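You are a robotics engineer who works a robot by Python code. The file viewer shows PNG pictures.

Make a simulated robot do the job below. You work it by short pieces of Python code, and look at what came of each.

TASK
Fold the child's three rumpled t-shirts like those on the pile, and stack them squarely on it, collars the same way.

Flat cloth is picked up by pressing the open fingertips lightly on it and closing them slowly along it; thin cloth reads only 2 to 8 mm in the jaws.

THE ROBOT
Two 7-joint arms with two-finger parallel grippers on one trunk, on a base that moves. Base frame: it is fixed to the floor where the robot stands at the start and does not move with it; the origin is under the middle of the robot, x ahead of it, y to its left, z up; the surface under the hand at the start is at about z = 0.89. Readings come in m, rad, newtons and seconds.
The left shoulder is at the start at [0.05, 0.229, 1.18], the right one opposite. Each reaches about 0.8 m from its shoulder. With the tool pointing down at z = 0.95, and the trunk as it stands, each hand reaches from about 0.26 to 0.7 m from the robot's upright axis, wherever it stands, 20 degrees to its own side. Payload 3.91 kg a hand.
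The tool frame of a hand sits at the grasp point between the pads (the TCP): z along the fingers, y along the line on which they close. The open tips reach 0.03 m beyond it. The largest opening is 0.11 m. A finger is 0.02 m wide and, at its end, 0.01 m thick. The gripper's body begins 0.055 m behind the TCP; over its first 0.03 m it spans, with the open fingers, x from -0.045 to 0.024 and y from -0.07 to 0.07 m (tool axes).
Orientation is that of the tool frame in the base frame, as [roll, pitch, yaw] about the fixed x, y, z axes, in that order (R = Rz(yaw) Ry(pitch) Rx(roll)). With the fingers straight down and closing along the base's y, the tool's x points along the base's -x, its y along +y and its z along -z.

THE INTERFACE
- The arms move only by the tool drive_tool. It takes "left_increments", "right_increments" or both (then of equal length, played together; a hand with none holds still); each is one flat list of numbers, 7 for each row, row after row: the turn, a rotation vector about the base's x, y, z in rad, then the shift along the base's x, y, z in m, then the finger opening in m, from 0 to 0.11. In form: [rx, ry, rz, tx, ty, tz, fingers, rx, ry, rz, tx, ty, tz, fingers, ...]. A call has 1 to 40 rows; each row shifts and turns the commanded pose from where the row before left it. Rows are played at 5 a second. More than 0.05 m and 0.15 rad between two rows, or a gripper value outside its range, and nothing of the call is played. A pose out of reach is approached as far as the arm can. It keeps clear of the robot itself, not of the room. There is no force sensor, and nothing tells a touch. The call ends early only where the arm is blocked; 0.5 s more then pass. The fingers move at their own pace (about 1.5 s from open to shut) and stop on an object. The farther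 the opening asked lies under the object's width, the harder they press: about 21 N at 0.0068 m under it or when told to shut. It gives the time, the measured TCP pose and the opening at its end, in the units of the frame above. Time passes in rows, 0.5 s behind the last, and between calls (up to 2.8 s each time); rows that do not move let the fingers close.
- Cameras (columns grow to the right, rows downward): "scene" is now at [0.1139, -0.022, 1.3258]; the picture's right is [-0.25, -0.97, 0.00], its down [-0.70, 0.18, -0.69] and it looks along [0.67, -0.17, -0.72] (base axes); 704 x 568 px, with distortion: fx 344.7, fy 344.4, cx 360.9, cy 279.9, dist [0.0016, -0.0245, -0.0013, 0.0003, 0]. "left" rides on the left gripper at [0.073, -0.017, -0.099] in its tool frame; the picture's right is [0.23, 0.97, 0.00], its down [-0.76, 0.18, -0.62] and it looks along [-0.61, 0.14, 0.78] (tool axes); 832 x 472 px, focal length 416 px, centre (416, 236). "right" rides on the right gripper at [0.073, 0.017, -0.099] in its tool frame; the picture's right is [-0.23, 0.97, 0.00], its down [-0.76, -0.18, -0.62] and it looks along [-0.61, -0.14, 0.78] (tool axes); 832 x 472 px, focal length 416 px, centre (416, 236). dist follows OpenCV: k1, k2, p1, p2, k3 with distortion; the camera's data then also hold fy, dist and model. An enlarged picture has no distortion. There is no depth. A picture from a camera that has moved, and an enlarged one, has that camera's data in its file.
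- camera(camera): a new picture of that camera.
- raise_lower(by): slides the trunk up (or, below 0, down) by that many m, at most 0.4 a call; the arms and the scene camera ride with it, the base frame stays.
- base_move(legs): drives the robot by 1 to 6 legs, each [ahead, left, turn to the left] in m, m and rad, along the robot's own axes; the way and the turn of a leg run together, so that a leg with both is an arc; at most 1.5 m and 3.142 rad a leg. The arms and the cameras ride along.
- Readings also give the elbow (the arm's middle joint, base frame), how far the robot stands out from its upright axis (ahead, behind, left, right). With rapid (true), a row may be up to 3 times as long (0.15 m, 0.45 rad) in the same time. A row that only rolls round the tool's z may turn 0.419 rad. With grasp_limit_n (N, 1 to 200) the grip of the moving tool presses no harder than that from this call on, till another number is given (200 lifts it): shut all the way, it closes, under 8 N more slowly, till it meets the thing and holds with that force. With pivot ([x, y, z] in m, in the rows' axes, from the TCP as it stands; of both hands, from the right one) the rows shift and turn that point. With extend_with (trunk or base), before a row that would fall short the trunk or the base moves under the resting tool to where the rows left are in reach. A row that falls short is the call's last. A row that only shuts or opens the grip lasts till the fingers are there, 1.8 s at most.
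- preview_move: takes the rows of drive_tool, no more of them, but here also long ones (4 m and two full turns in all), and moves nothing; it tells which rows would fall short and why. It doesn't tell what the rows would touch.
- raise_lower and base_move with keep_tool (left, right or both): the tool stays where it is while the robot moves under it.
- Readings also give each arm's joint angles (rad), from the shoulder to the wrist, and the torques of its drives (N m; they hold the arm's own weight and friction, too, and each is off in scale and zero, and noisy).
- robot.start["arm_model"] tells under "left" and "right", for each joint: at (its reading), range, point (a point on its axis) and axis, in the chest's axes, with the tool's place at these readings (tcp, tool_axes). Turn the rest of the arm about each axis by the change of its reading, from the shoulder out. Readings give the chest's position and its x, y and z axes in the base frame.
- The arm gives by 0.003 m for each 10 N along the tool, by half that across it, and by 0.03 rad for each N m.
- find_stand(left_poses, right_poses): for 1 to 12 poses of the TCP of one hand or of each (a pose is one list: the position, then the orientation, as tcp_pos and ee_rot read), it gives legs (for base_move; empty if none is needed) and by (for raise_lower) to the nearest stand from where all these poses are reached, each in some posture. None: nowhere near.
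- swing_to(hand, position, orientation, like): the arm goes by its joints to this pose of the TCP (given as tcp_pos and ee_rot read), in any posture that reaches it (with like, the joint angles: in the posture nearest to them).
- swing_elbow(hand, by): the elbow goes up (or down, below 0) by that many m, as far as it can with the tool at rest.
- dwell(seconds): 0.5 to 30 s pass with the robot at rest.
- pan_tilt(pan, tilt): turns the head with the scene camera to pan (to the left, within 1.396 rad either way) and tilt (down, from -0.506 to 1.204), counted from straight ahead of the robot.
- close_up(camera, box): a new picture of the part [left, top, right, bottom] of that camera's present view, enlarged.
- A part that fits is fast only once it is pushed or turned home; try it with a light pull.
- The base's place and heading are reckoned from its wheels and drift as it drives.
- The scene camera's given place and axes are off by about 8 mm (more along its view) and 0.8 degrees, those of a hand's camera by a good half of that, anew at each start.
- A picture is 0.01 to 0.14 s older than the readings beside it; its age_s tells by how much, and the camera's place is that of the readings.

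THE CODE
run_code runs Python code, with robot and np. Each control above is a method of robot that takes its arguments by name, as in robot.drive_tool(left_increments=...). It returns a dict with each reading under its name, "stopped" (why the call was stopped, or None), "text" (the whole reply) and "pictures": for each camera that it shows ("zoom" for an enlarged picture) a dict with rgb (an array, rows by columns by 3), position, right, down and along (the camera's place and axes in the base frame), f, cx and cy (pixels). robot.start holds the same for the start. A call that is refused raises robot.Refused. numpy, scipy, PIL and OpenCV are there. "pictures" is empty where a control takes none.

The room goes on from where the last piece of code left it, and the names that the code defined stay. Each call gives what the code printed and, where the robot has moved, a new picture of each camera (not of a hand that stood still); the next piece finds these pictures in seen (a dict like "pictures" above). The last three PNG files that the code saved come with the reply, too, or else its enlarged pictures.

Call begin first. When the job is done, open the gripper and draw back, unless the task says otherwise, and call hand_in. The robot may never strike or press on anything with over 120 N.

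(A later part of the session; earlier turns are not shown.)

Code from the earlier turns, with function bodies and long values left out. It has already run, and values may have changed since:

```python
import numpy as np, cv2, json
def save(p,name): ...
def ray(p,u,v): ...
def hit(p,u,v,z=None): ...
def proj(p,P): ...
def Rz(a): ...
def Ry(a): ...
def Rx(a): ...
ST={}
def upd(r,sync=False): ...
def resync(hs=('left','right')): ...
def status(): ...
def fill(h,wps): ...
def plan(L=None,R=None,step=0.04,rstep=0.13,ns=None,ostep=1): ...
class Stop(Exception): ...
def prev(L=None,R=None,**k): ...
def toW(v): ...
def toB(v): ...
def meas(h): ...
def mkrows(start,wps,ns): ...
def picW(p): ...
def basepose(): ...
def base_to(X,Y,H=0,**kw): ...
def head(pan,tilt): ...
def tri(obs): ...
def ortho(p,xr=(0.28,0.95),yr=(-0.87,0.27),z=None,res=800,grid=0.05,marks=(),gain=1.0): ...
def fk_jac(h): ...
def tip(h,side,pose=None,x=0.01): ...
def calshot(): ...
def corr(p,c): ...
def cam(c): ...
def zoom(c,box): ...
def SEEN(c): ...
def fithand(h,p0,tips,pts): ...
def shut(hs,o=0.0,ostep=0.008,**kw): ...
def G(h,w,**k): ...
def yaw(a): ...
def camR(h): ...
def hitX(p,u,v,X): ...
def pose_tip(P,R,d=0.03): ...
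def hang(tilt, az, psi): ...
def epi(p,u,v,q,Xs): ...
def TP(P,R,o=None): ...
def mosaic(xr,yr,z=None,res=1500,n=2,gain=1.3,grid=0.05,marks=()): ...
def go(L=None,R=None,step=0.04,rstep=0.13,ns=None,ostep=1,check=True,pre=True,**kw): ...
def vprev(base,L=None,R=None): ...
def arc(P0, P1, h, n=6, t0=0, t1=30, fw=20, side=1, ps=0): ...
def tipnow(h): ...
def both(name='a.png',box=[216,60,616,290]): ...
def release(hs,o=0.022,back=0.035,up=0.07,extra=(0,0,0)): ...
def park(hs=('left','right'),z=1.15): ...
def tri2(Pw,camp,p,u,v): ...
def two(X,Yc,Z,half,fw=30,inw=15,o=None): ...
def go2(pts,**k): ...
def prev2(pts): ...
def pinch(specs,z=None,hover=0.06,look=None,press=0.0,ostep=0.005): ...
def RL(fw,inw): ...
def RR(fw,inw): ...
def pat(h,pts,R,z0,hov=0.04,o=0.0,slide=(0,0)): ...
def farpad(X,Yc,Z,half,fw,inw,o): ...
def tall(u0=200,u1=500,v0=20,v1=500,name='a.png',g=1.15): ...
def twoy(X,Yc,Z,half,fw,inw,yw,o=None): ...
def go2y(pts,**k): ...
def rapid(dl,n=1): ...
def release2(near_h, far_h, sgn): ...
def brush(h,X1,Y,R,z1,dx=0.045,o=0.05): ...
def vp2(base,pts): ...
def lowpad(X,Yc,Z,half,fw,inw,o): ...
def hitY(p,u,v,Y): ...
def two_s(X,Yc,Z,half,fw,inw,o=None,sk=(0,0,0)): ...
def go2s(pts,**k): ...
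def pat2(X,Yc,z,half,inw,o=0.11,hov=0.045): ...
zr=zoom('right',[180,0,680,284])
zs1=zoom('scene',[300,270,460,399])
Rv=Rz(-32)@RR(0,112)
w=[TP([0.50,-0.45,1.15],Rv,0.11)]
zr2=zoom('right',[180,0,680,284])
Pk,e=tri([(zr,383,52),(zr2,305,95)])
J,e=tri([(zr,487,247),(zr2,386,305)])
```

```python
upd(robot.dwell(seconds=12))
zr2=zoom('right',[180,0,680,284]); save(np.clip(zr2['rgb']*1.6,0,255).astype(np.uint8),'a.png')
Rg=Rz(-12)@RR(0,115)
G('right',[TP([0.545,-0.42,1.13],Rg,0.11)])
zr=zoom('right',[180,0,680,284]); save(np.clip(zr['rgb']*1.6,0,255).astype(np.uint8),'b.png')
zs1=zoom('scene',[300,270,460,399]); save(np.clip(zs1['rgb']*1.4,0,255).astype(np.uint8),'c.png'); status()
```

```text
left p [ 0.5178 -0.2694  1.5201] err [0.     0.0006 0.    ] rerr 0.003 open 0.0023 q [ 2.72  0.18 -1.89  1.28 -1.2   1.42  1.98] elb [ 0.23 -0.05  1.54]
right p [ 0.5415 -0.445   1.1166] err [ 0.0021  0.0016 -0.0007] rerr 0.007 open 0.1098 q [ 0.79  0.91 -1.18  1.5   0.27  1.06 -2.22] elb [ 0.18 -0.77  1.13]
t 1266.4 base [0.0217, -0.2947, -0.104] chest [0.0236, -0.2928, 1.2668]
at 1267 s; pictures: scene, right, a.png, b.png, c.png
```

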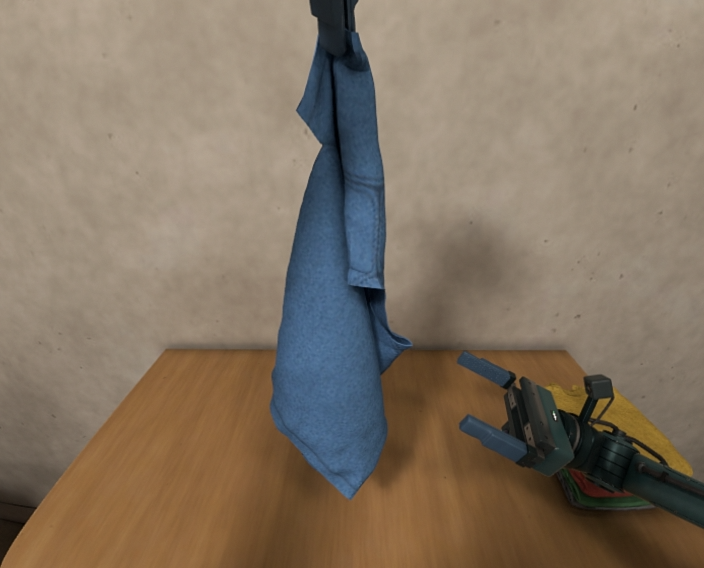

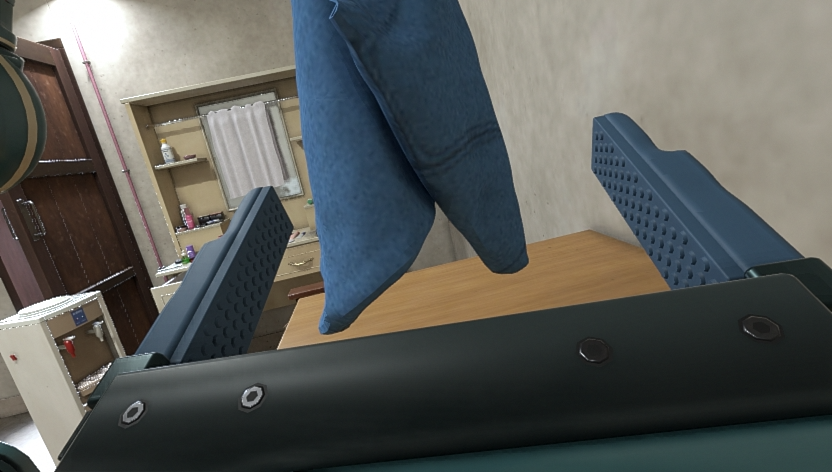

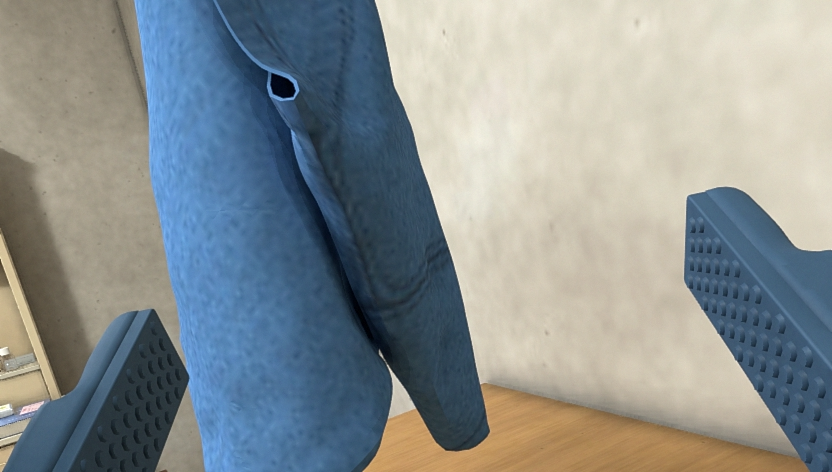

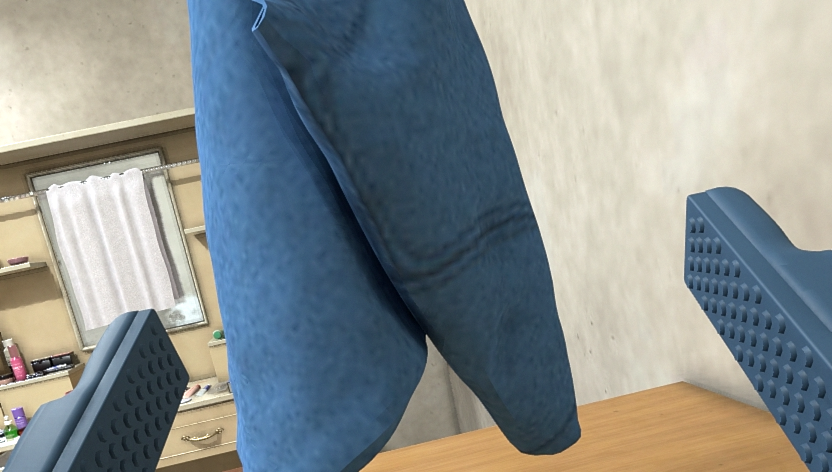

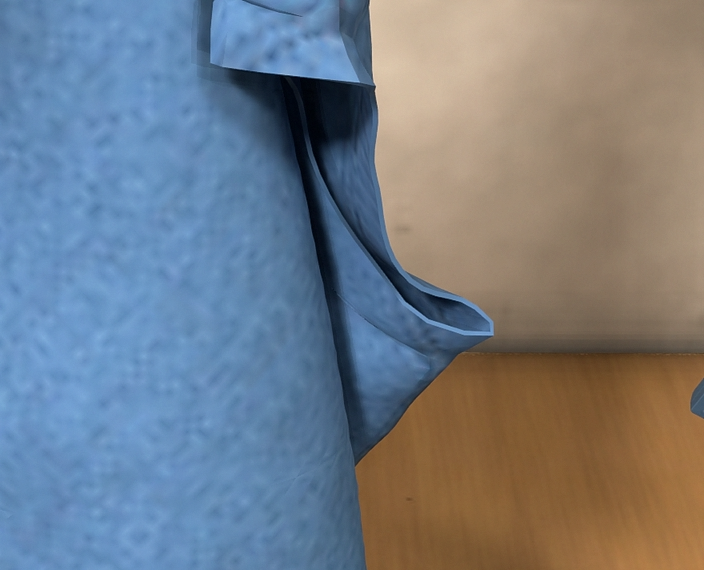

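```python
Pk,e=tri([(zr,256,33),(zr2,285,99),(zs1,493,335)]); print('peak',Pk,e)
J,e=tri([(zr,398,278),(zr2,378,305)]); print('junction',J,e,np.linalg.norm(J-Pk))
Pg=Pk+(J-Pk)*0.07/np.linalg.norm(J-Pk); print(Pg,proj(zr,Pg),proj(zs1,Pg),proj(zs1,J))
Rg=Rz(-20)@RR(0,115); d=Rg[:,2]
G('right',[TP(Pg-d*0.06,Rg,0.045),TP(Pg-d*0.02,Rg,0.04)],step=[0.02,0.01])
zr=zoom('right',[180,0,680,284]); save(np.clip(zr['rgb']*1.6,0,255).astype(np.uint8),'b.png'); print(proj(zr,Pg))
zs1=zoom('scene',[320,300,480,429]); save(np.clip(zs1['rgb']*1.4,0,255).astype(np.uint8),'c.png'); status()
```

```text
peak [ 0.5236 -0.3459  1.2063] [0.0024, 0.002, 0.0016]
junction [ 0.5546 -0.3093  1.1263] [0.001, 0.001] 0.09324868658801799
[ 0.5469 -0.3185  1.1463] [[367.7582 223.7397]] [[373.3894 458.4333]] [[340.261  492.4359]]
[[415.5997 242.4197]]
left p [ 0.5182 -0.2692  1.5199] err [ 0.0005  0.0008 -0.0002] rerr 0.003 open 0.0023 q [ 2.72  0.18 -1.89  1.28 -1.2   1.42  1.98] elb [ 0.23 -0.05  1.54]
right p [ 0.5315 -0.3588  1.1246] err [ 0.0001  0.0023 -0.0005] rerr 0.005 open 0.0399 q [ 0.7   0.79 -1.11  1.7   0.36  0.69 -2.48] elb [ 0.18 -0.75  1.1 ]
t 1268.7 base [0.0217, -0.2946, -0.104] chest [0.024, -0.2927, 1.2665]
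at 1269 s; pictures: scene, right, b.png, c.png
```

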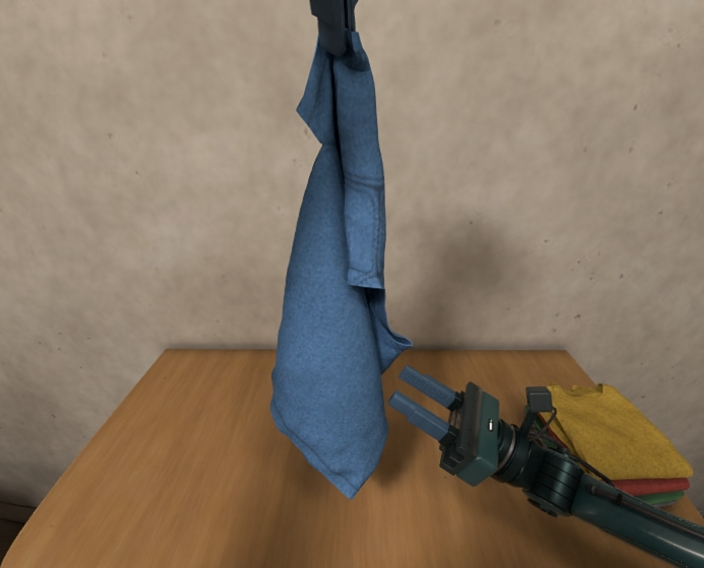

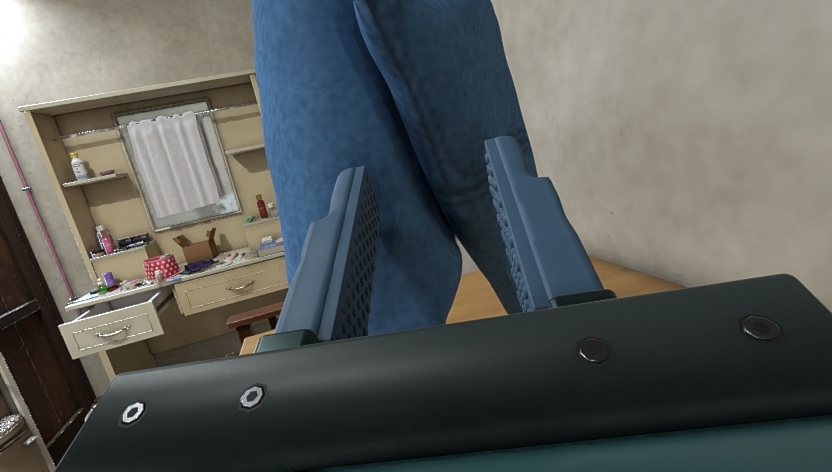

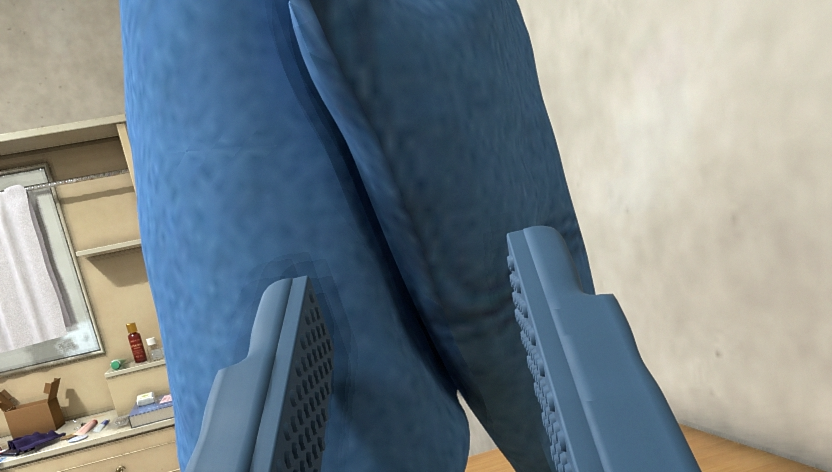

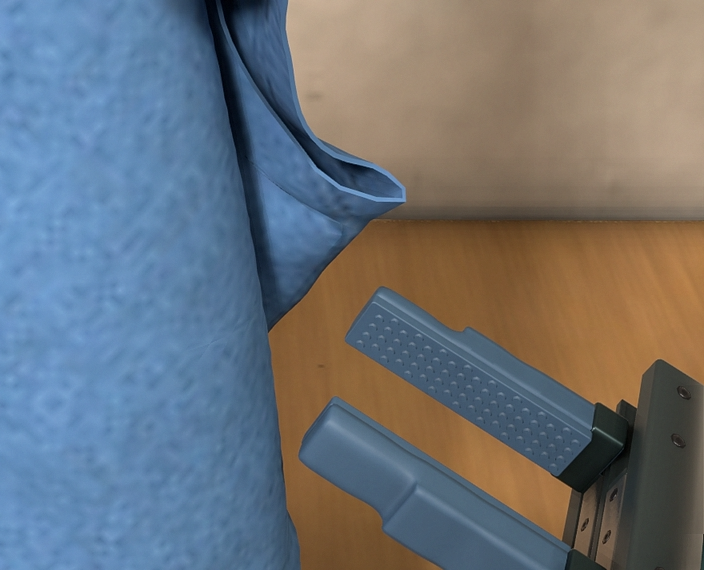

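```python
c=Rg[:,1]*np.sign(Rg[0,1])
G('right',[TP(Pg-d*0.008+c*0.008,Rg,0.04),TP(Pg+d*0.02+c*0.012,Rg,0.04)],step=0.005)
zr=zoom('right',[180,0,680,284]); save(np.clip(zr['rgb']*1.6,0,255).astype(np.uint8),'b.png'); print(proj(zr,Pg))
zs1=zoom('scene',[320,300,480,429]); save(np.clip(zs1['rgb']*1.4,0,255).astype(np.uint8),'c.png')
```

```text
[[355.5989 348.3757]]
at 1272 s; pictures: scene, right, b.png, c.png
```

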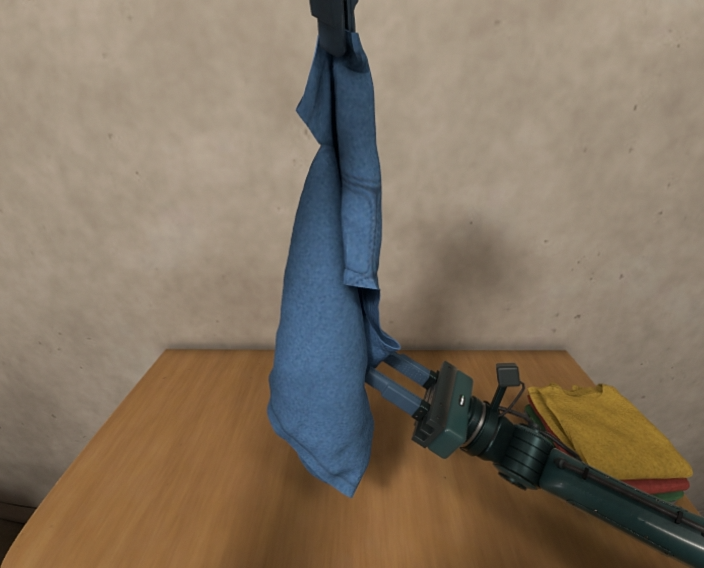

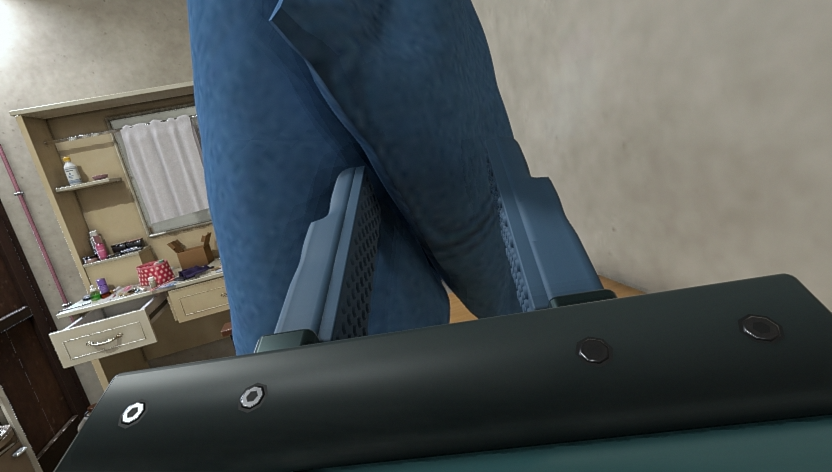

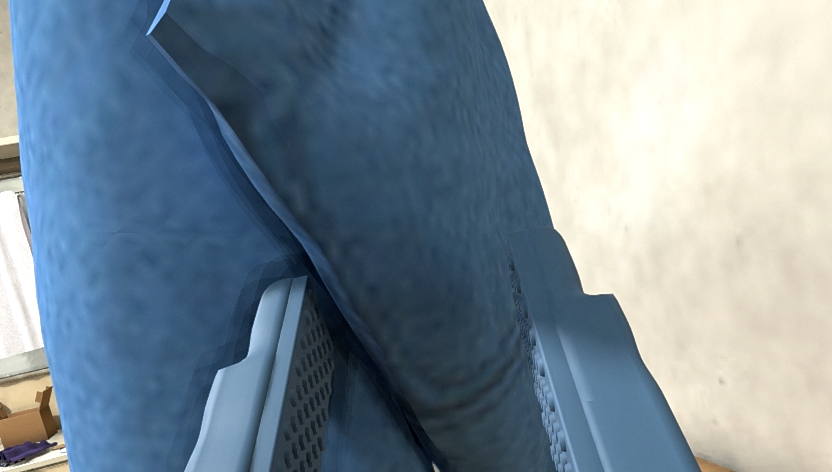

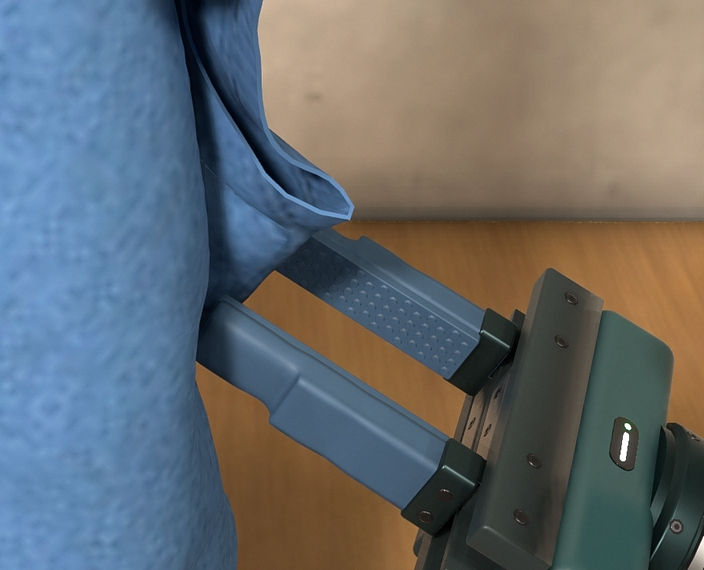

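```python
T=tipnow('right')
G('right',[TP(T-c*0.016+d*0.003,Rg,0.006),TP(T-c*0.016+d*0.003,Rg,0.0),TP(T-c*0.016+d*0.003,Rg,0.0)],ostep=0.004,ns=[0,1,2]); print(ST['right_opening'])
zr=zoom('right',[180,0,680,284]); save(np.clip(zr['rgb']*1.6,0,255).astype(np.uint8),'b.png')
zs1=zoom('scene',[320,300,480,429]); save(np.clip(zs1['rgb']*1.4,0,255).astype(np.uint8),'c.png')
```

```text
0.0023
at 1275 s; pictures: scene, right, b.png, c.png
```

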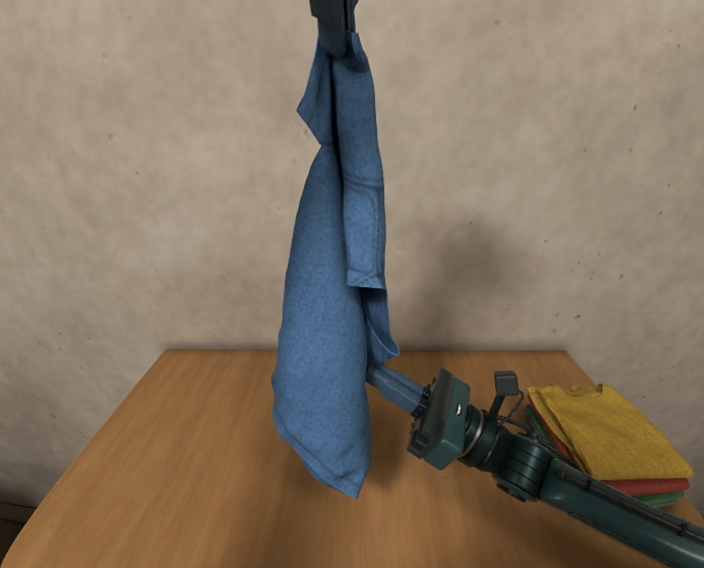

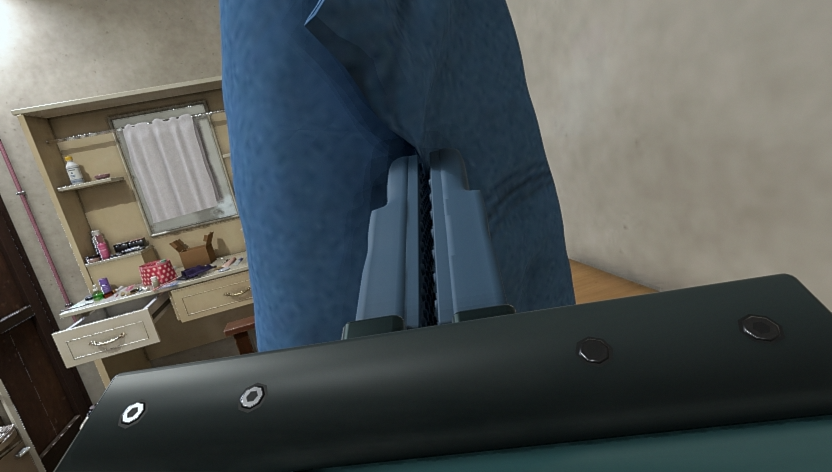

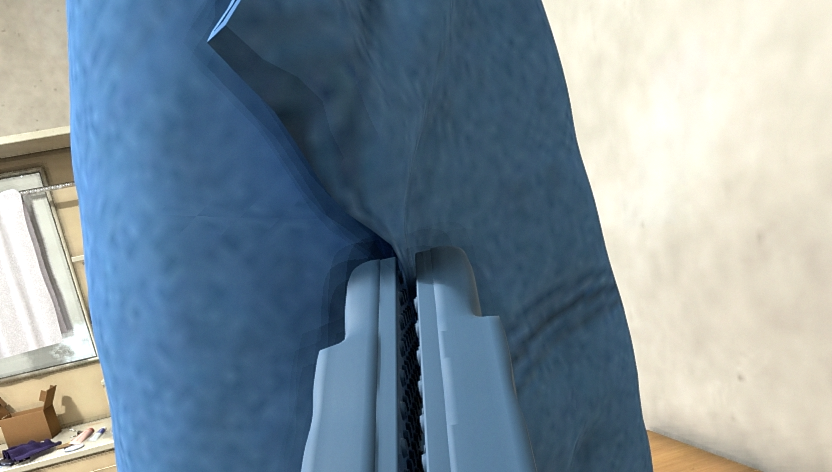

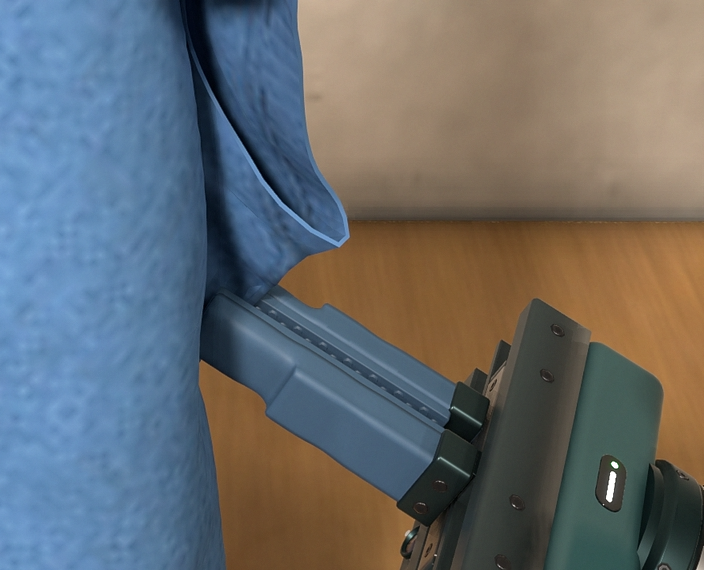

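```python
Rl=Ry(-48)@yaw(235)
L=[TP([0.54,-0.22,1.47],Rl),TP([0.54,-0.15,1.42],Rl),TP([0.54,-0.12,1.34],Rl)]
R=[TP([0.55,-0.34,1.2],Rz(-10)@RR(0,100)),TP([0.55,-0.39,1.30],RR(10,70)),TP([0.56,-0.39,1.40],RR(22,30))]
print(prev(L=L,R=R)); go(L=L,R=R,step=0.02,rstep=0.1); status()
zr=zoom('right',[216,60,616,290]); save(np.clip(zr['rgb']*1.6,0,255).astype(np.uint8),'b.png')
```

```text
every row is in reach
left p [ 0.5181 -0.1207  1.3599] err [ 0.0004 -0.0007 -0.0002] rerr 0.002 open 0.0023 q [ 2.63  0.76 -2.03  2.03 -1.56  1.23  2.19] elb [0.24 0.12 1.47]
right p [ 0.5491 -0.4052  1.4238] err [-0.0011 -0.0002 -0.0003] rerr 0.006 open 0.0023 q [ 2.47  0.61 -1.93  1.39 -0.75  1.27 -0.91] elb [ 0.21 -0.7   1.47]
t 1279.7 base [0.0217, -0.2946, -0.104] chest [0.0238, -0.2927, 1.2663]
at 1280 s; pictures: scene, right, left, b.png
```

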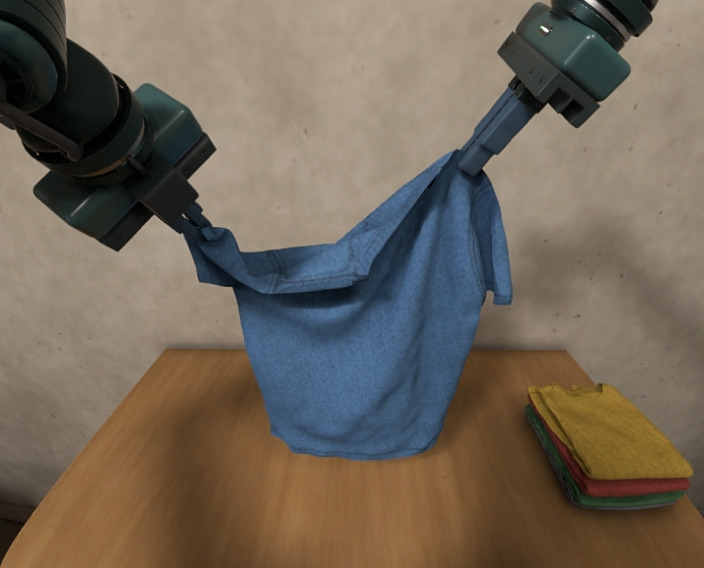

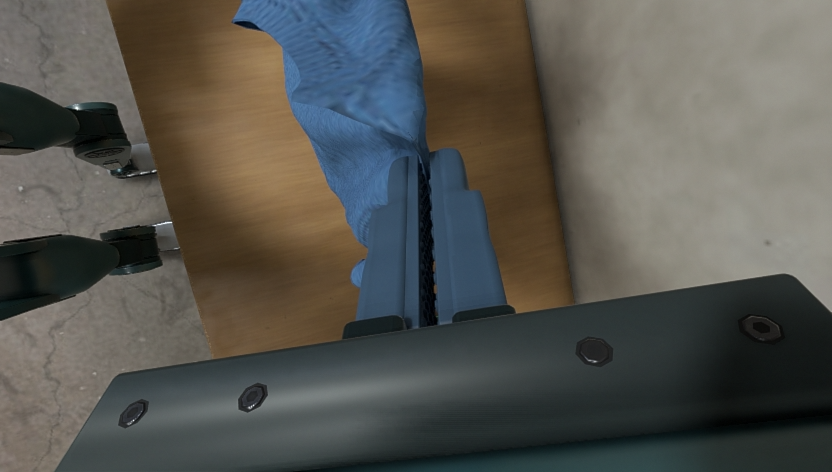

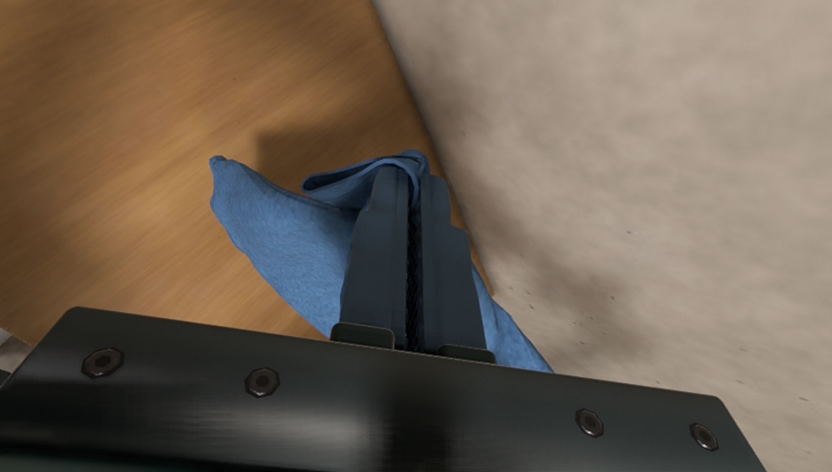

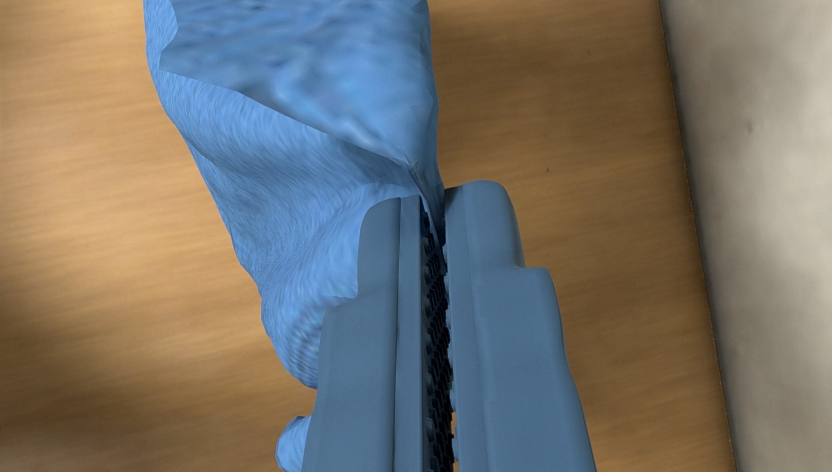

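```python
L=[TP([0.54,-0.17,1.27],Rl),TP([0.54,-0.21,1.22],Rl)]
R=[TP([0.57,-0.37,1.44],RR(25,10)),TP([0.57,-0.36,1.45],RR(25,0))]
print(prev(L=L,R=R)); go(L=L,R=R,step=0.02,rstep=0.1)
G('left',[TP([0.54,-0.21,1.22],Rl,0.04),TP([0.54,-0.21,1.22],Rl,0.04),TP([0.50,-0.16,1.27],Rl,0.05)],ns=[3,2,3])
w=[TP([0.52,-0.10,1.28],Ry(-40)@yaw(170),0.06),TP([0.53,-0.10,1.26],RL(25,30),0.08),TP([0.55,-0.15,1.24],RL(0,108),0.11)]
print(prev(L=w)); G('left',w); upd(robot.dwell(seconds=6)); status()
zs=tall(250,550,60,500)
zl=zoom('left',[150,0,650,284]); save(np.clip(zl['rgb']*1.5,0,255).astype(np.uint8),'b.png')
```

```text
every row is in reach
every row is in reach
left p [ 0.553  -0.1205  1.2304] err [ 0.003   0.001  -0.0003] rerr 0.006 open 0.1099 q [ 1.32  0.99 -1.52  1.49  0.31  1.16 -1.92] elb [0.3  0.16 1.23]
right p [ 0.5574 -0.3583  1.4756] err [ 0.      0.0017 -0.0016] rerr 0.008 open 0.0023 q [ 2.6   0.14 -2.06  1.   -0.87  1.6  -0.85] elb [ 0.22 -0.57  1.53]
t 1304.7 base [0.0217, -0.2946, -0.104] chest [0.0242, -0.293, 1.2699]
at 1305 s; pictures: scene, right, left, a.png, b.png
```

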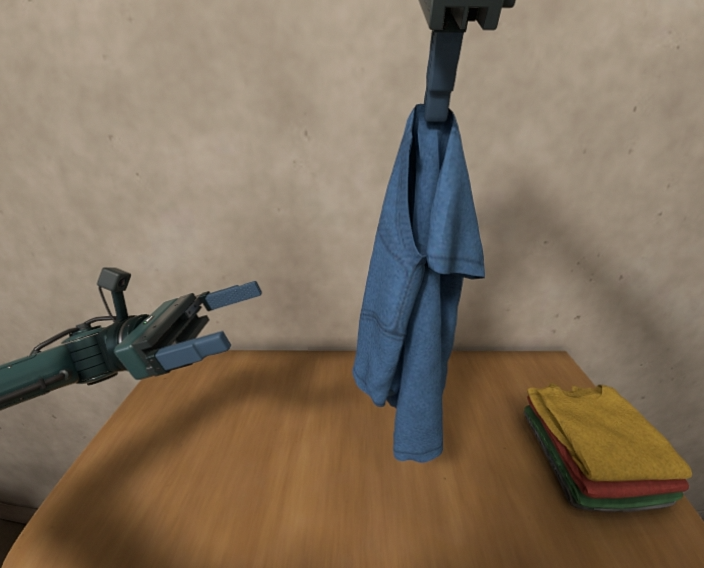

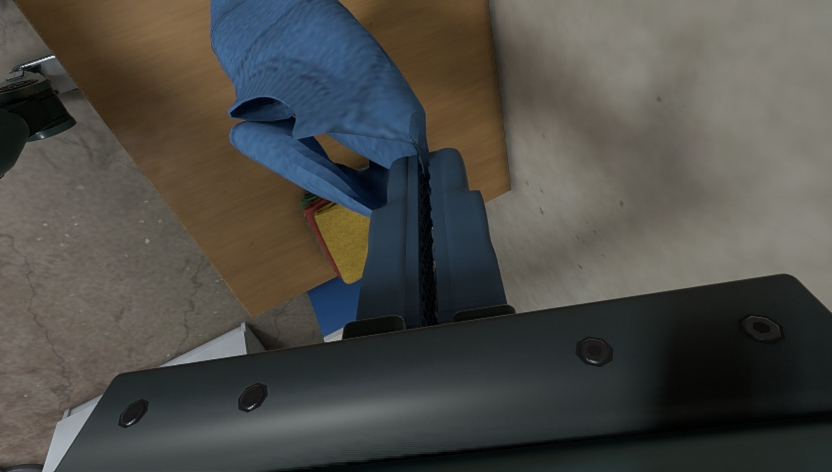

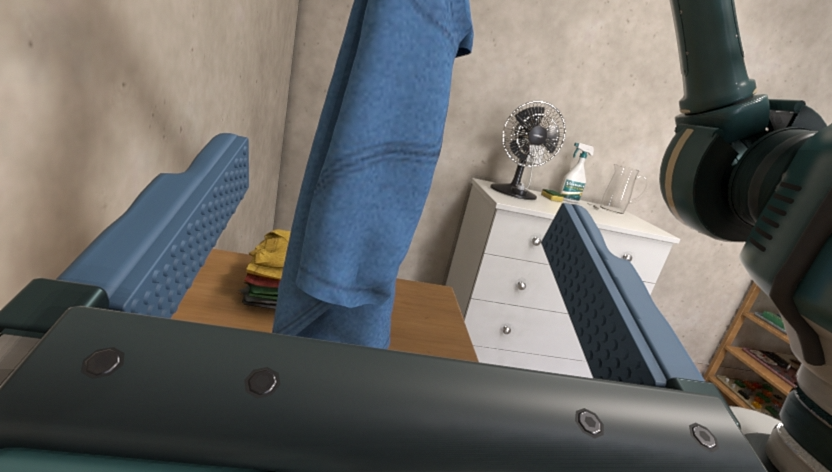

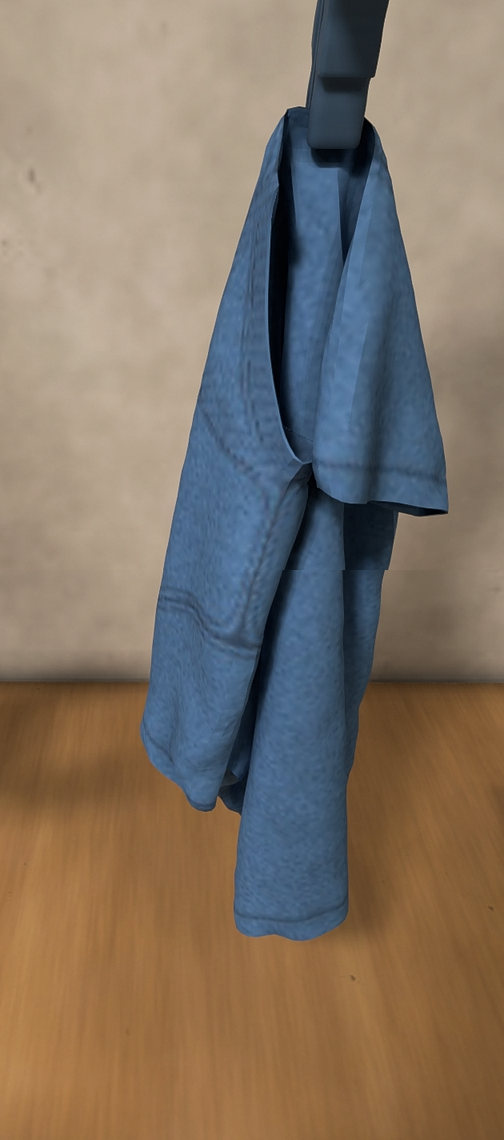

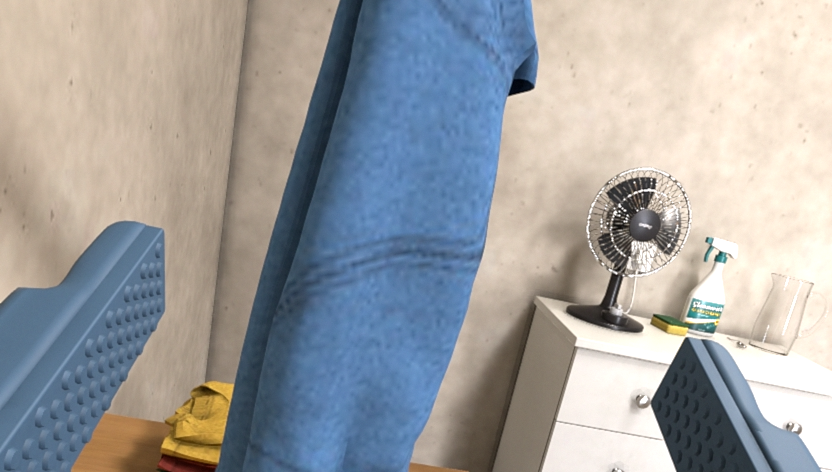

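```python
w=[TP([0.57,-0.35,1.45],Ry(-28)@yaw(-135)),TP([0.57,-0.34,1.45],Ry(-28)@yaw(-175))]
print(prev(R=w)); G('right',w,rstep=0.06)
Rv=Rz(20)@RL(0,105)
G('left',[TP([0.51,-0.19,1.24],Rv,0.11)])
upd(robot.dwell(seconds=12))
zs1=zoom('scene',[290,210,490,371]); save(np.clip(zs1['rgb']*1.4,0,255).astype(np.uint8),'a.png')
zl=zoom('left',[150,0,650,284]); save(np.clip(zl['rgb']*1.5,0,255).astype(np.uint8),'b.png')
```

```text
every row is in reach
at 1324 s; pictures: scene, right, left, a.png, b.png
```

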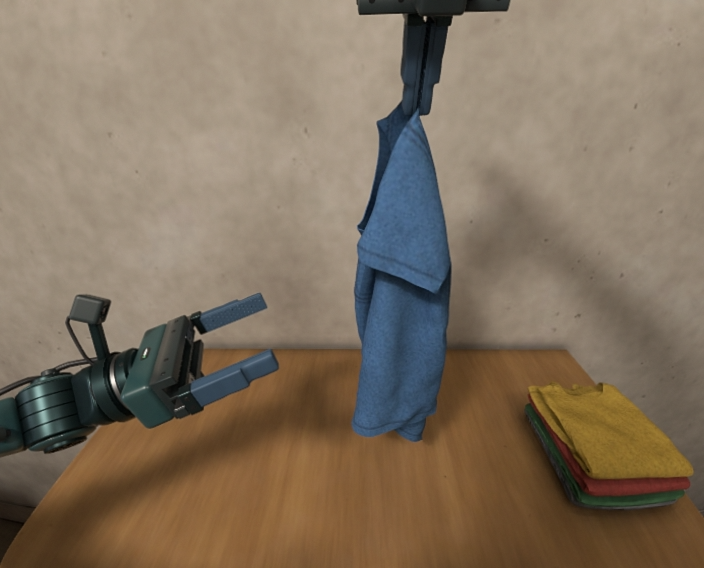

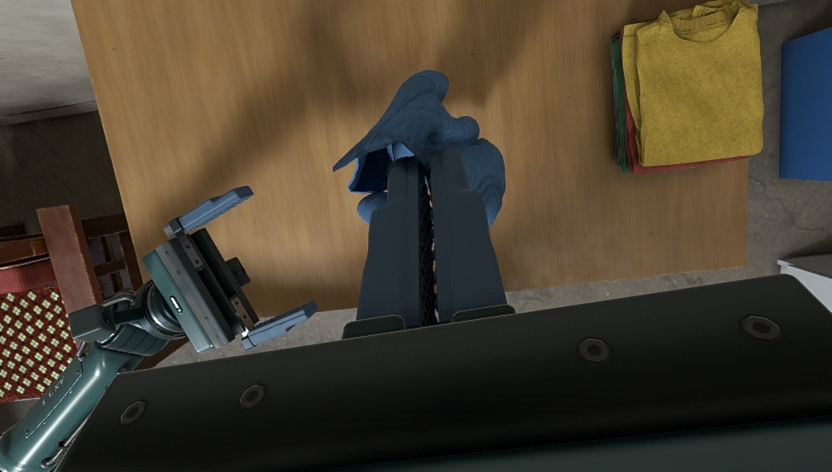

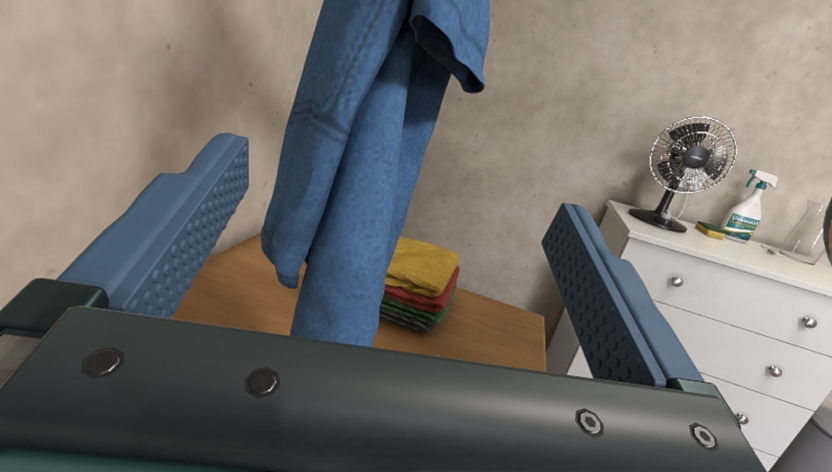

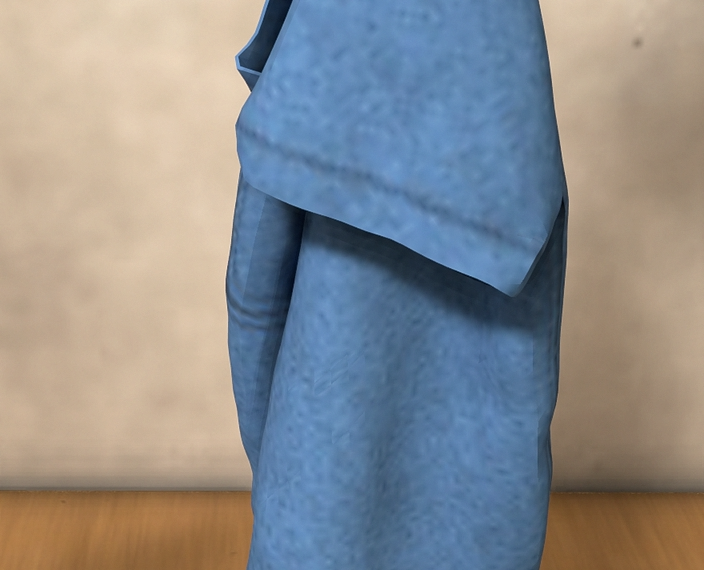

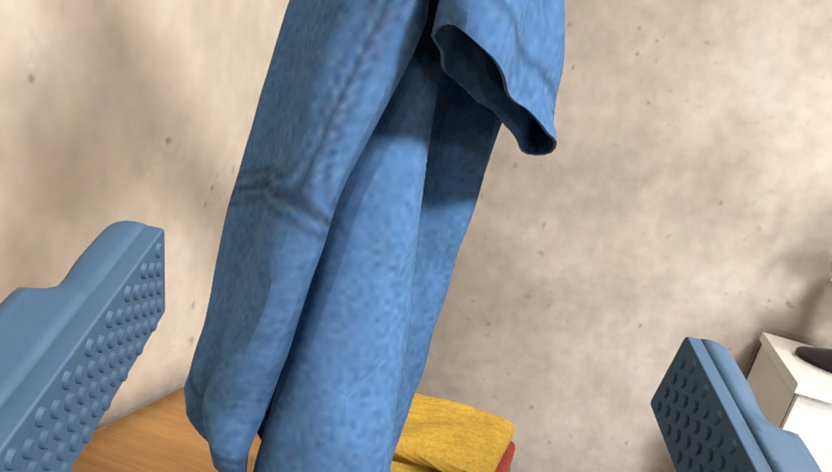

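```python
Rv2=Rz(5)@RL(0,112)
G('left',[TP([0.575,-0.21,1.28],Rv2,0.11)])
zl2=zoom('left',[150,0,650,284]); save(np.clip(zl2['rgb']*1.5,0,255).astype(np.uint8),'b.png')
zs1=zoom('scene',[290,210,490,371]); save(np.clip(zs1['rgb']*1.4,0,255).astype(np.uint8),'a.png')
J,e=tri([(zl,297,195),(zs1,240,320)]); print(J,e,proj(zl2,J))
```

```text
[ 0.588  -0.2829  1.2377] [0.0076, 0.0076] [[364.8273 402.3787]]
at 1325 s; pictures: scene, left, b.png, a.png
```

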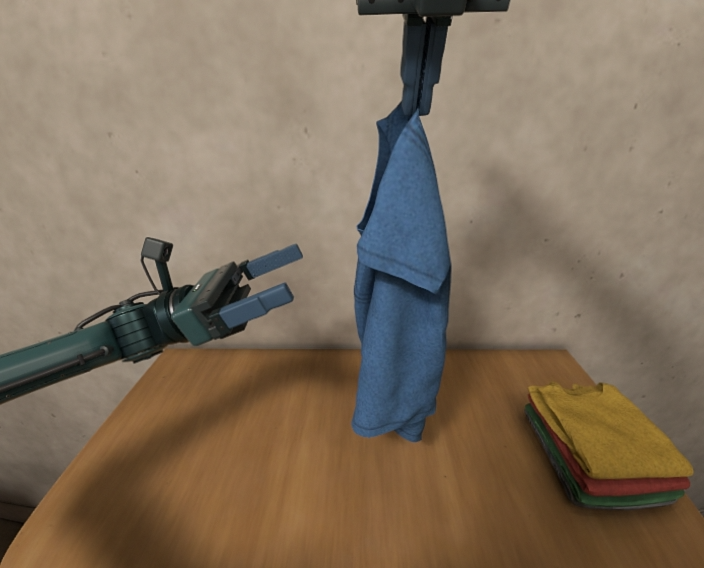

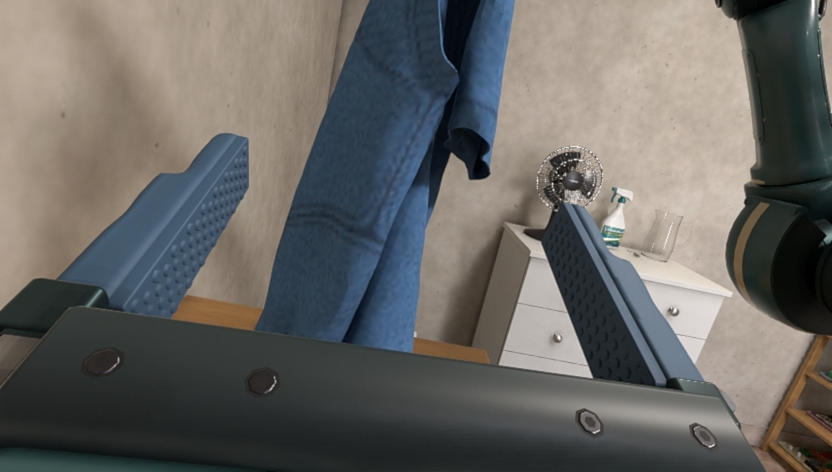

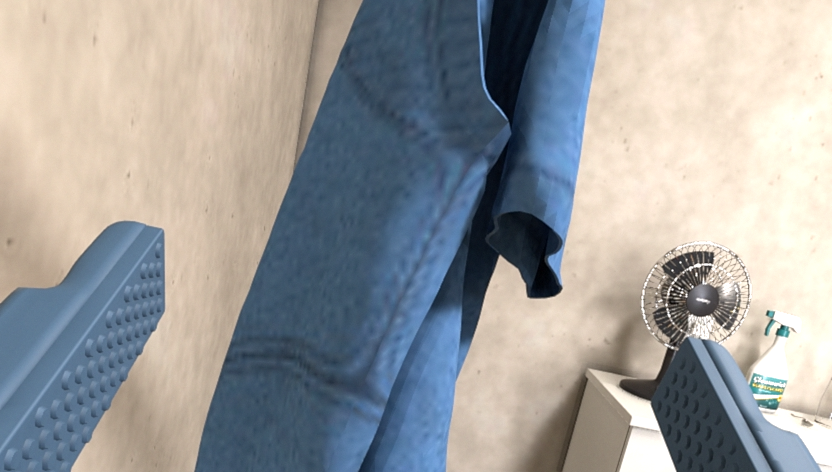

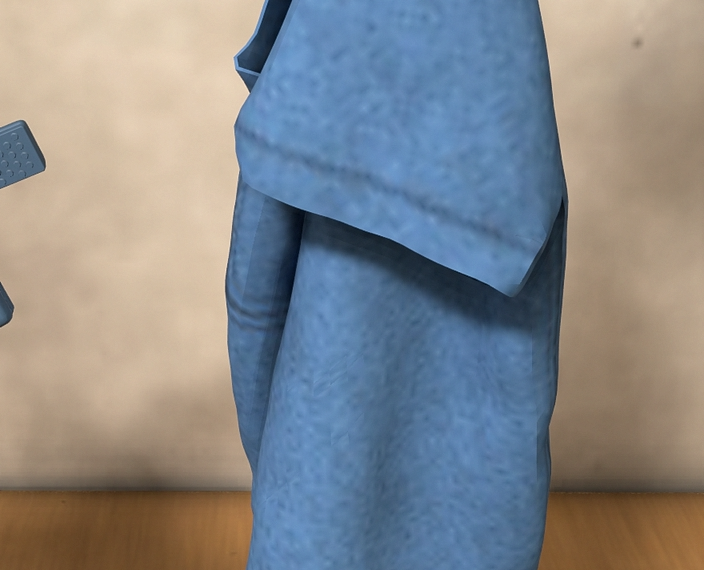

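```python
J,e=tri([(zl,297,195),(zl2,360,385)]); print('J',J,e,proj(zs1,J))
J2,e=tri([(zl,325,215),(zl2,378,410),(zs1,250,322)]); print('J2',J2,e)
Pk,e=tri([(zl2,510,128),(zs1,236,62)]); print('peak',Pk,e,np.linalg.norm(J-Pk))
Jm=(J+J2)/2; Pg=Pk+(Jm-Pk)*0.07/np.linalg.norm(Jm-Pk); print(Pg)
Rg=Rz(35)@RL(0,100); d=Rg[:,2]; c=Rg[:,1]*np.sign(Rg[0,1])
w=[TP(Pg-d*0.08,Rg,0.06),TP(Pg-d*0.025,Rg,0.05)]
print(prev(L=w+[TP(Pg+d*0.03,Rg)]))
G('left',w,step=[0.02,0.01])
zl=zoom('left',[150,0,650,284]); save(np.clip(zl['rgb']*1.5,0,255).astype(np.uint8),'b.png'); print(proj(zl,Pg))
zs1=zoom('scene',[290,210,450,339]); save(np.clip(zs1['rgb']*1.4,0,255).astype(np.uint8),'a.png'); status()
```

```text
J [ 0.5903 -0.2794  1.2445] [0.0003, 0.0003] [[228.7991 279.59  ]]
J2 [ 0.5821 -0.2875  1.2354] [0.0038, 0.0015, 0.0034]
peak [ 0.562  -0.2834  1.3325] [0.0022, 0.0022] 0.09251716245478638
[ 0.5797 -0.2834  1.2648]
every row is in reach
[[433.2052 275.4087]]
left p [ 0.5501 -0.2402  1.255 ] err [ 0.0015 -0.0012 -0.0002] rerr 0.002 open 0.0552 q [ 0.88  0.81 -0.9   2.08  0.69 -0.17 -2.63] elb [0.3  0.13 1.13]
right p [ 0.5564 -0.3419  1.4745] err [ 0.0005 -0.0019 -0.002 ] rerr 0.003 open 0.0021 q [ 2.62  0.11 -2.09  1.02 -0.87  1.53  0.66] elb [ 0.21 -0.56  1.53]
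t 1328.2 base [0.0217, -0.2947, -0.104] chest [0.0236, -0.2933, 1.267]
at 1328 s; pictures: scene, left, b.png, a.png
```

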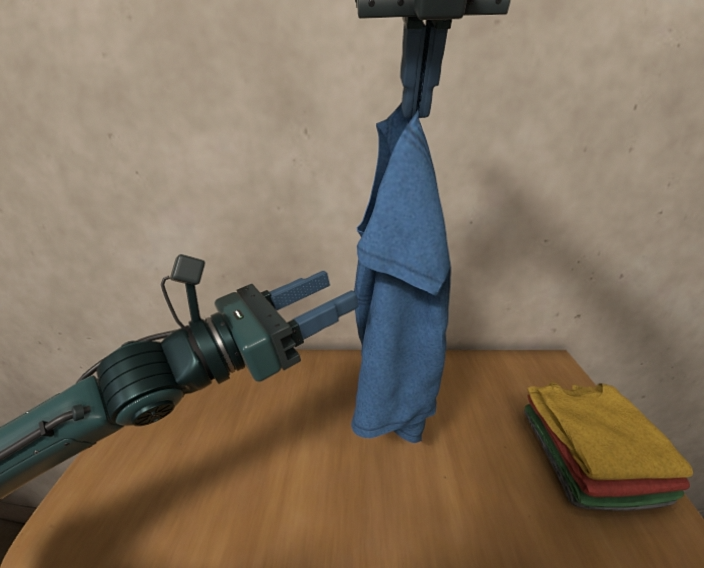

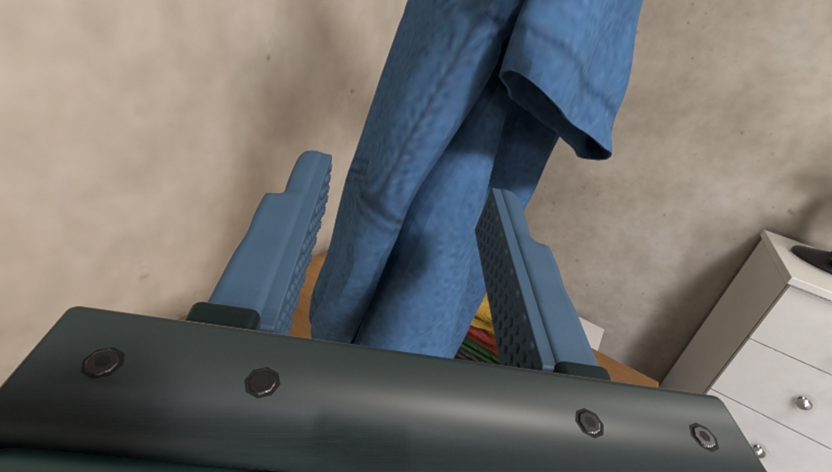

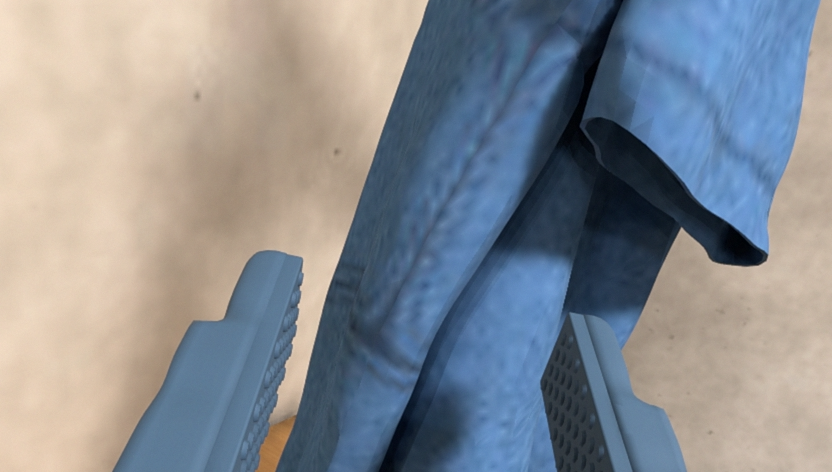

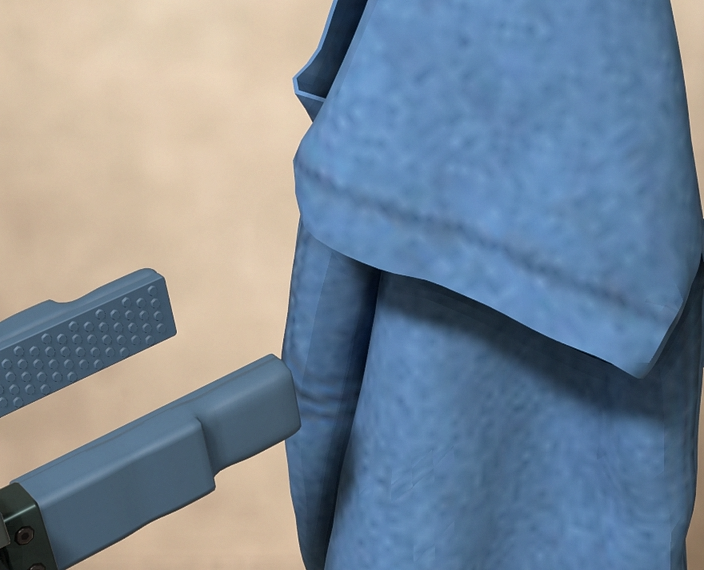

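```python
G('left',[TP(Pg-d*0.012+c*0.004,Rg,0.045),TP(Pg+d*0.021+c*0.005,Rg,0.045)],step=0.005)
zl=zoom('left',[150,0,650,284]); save(np.clip(zl['rgb']*1.5,0,255).astype(np.uint8),'b.png')
shut('left',ostep=0.005)
zl=zoom('left',[150,0,650,284]); save(np.clip(zl['rgb']*1.5,0,255).astype(np.uint8),'c.png')
```

```text
open [0.0027]
at 1344 s; pictures: scene, left, b.png, c.png
```

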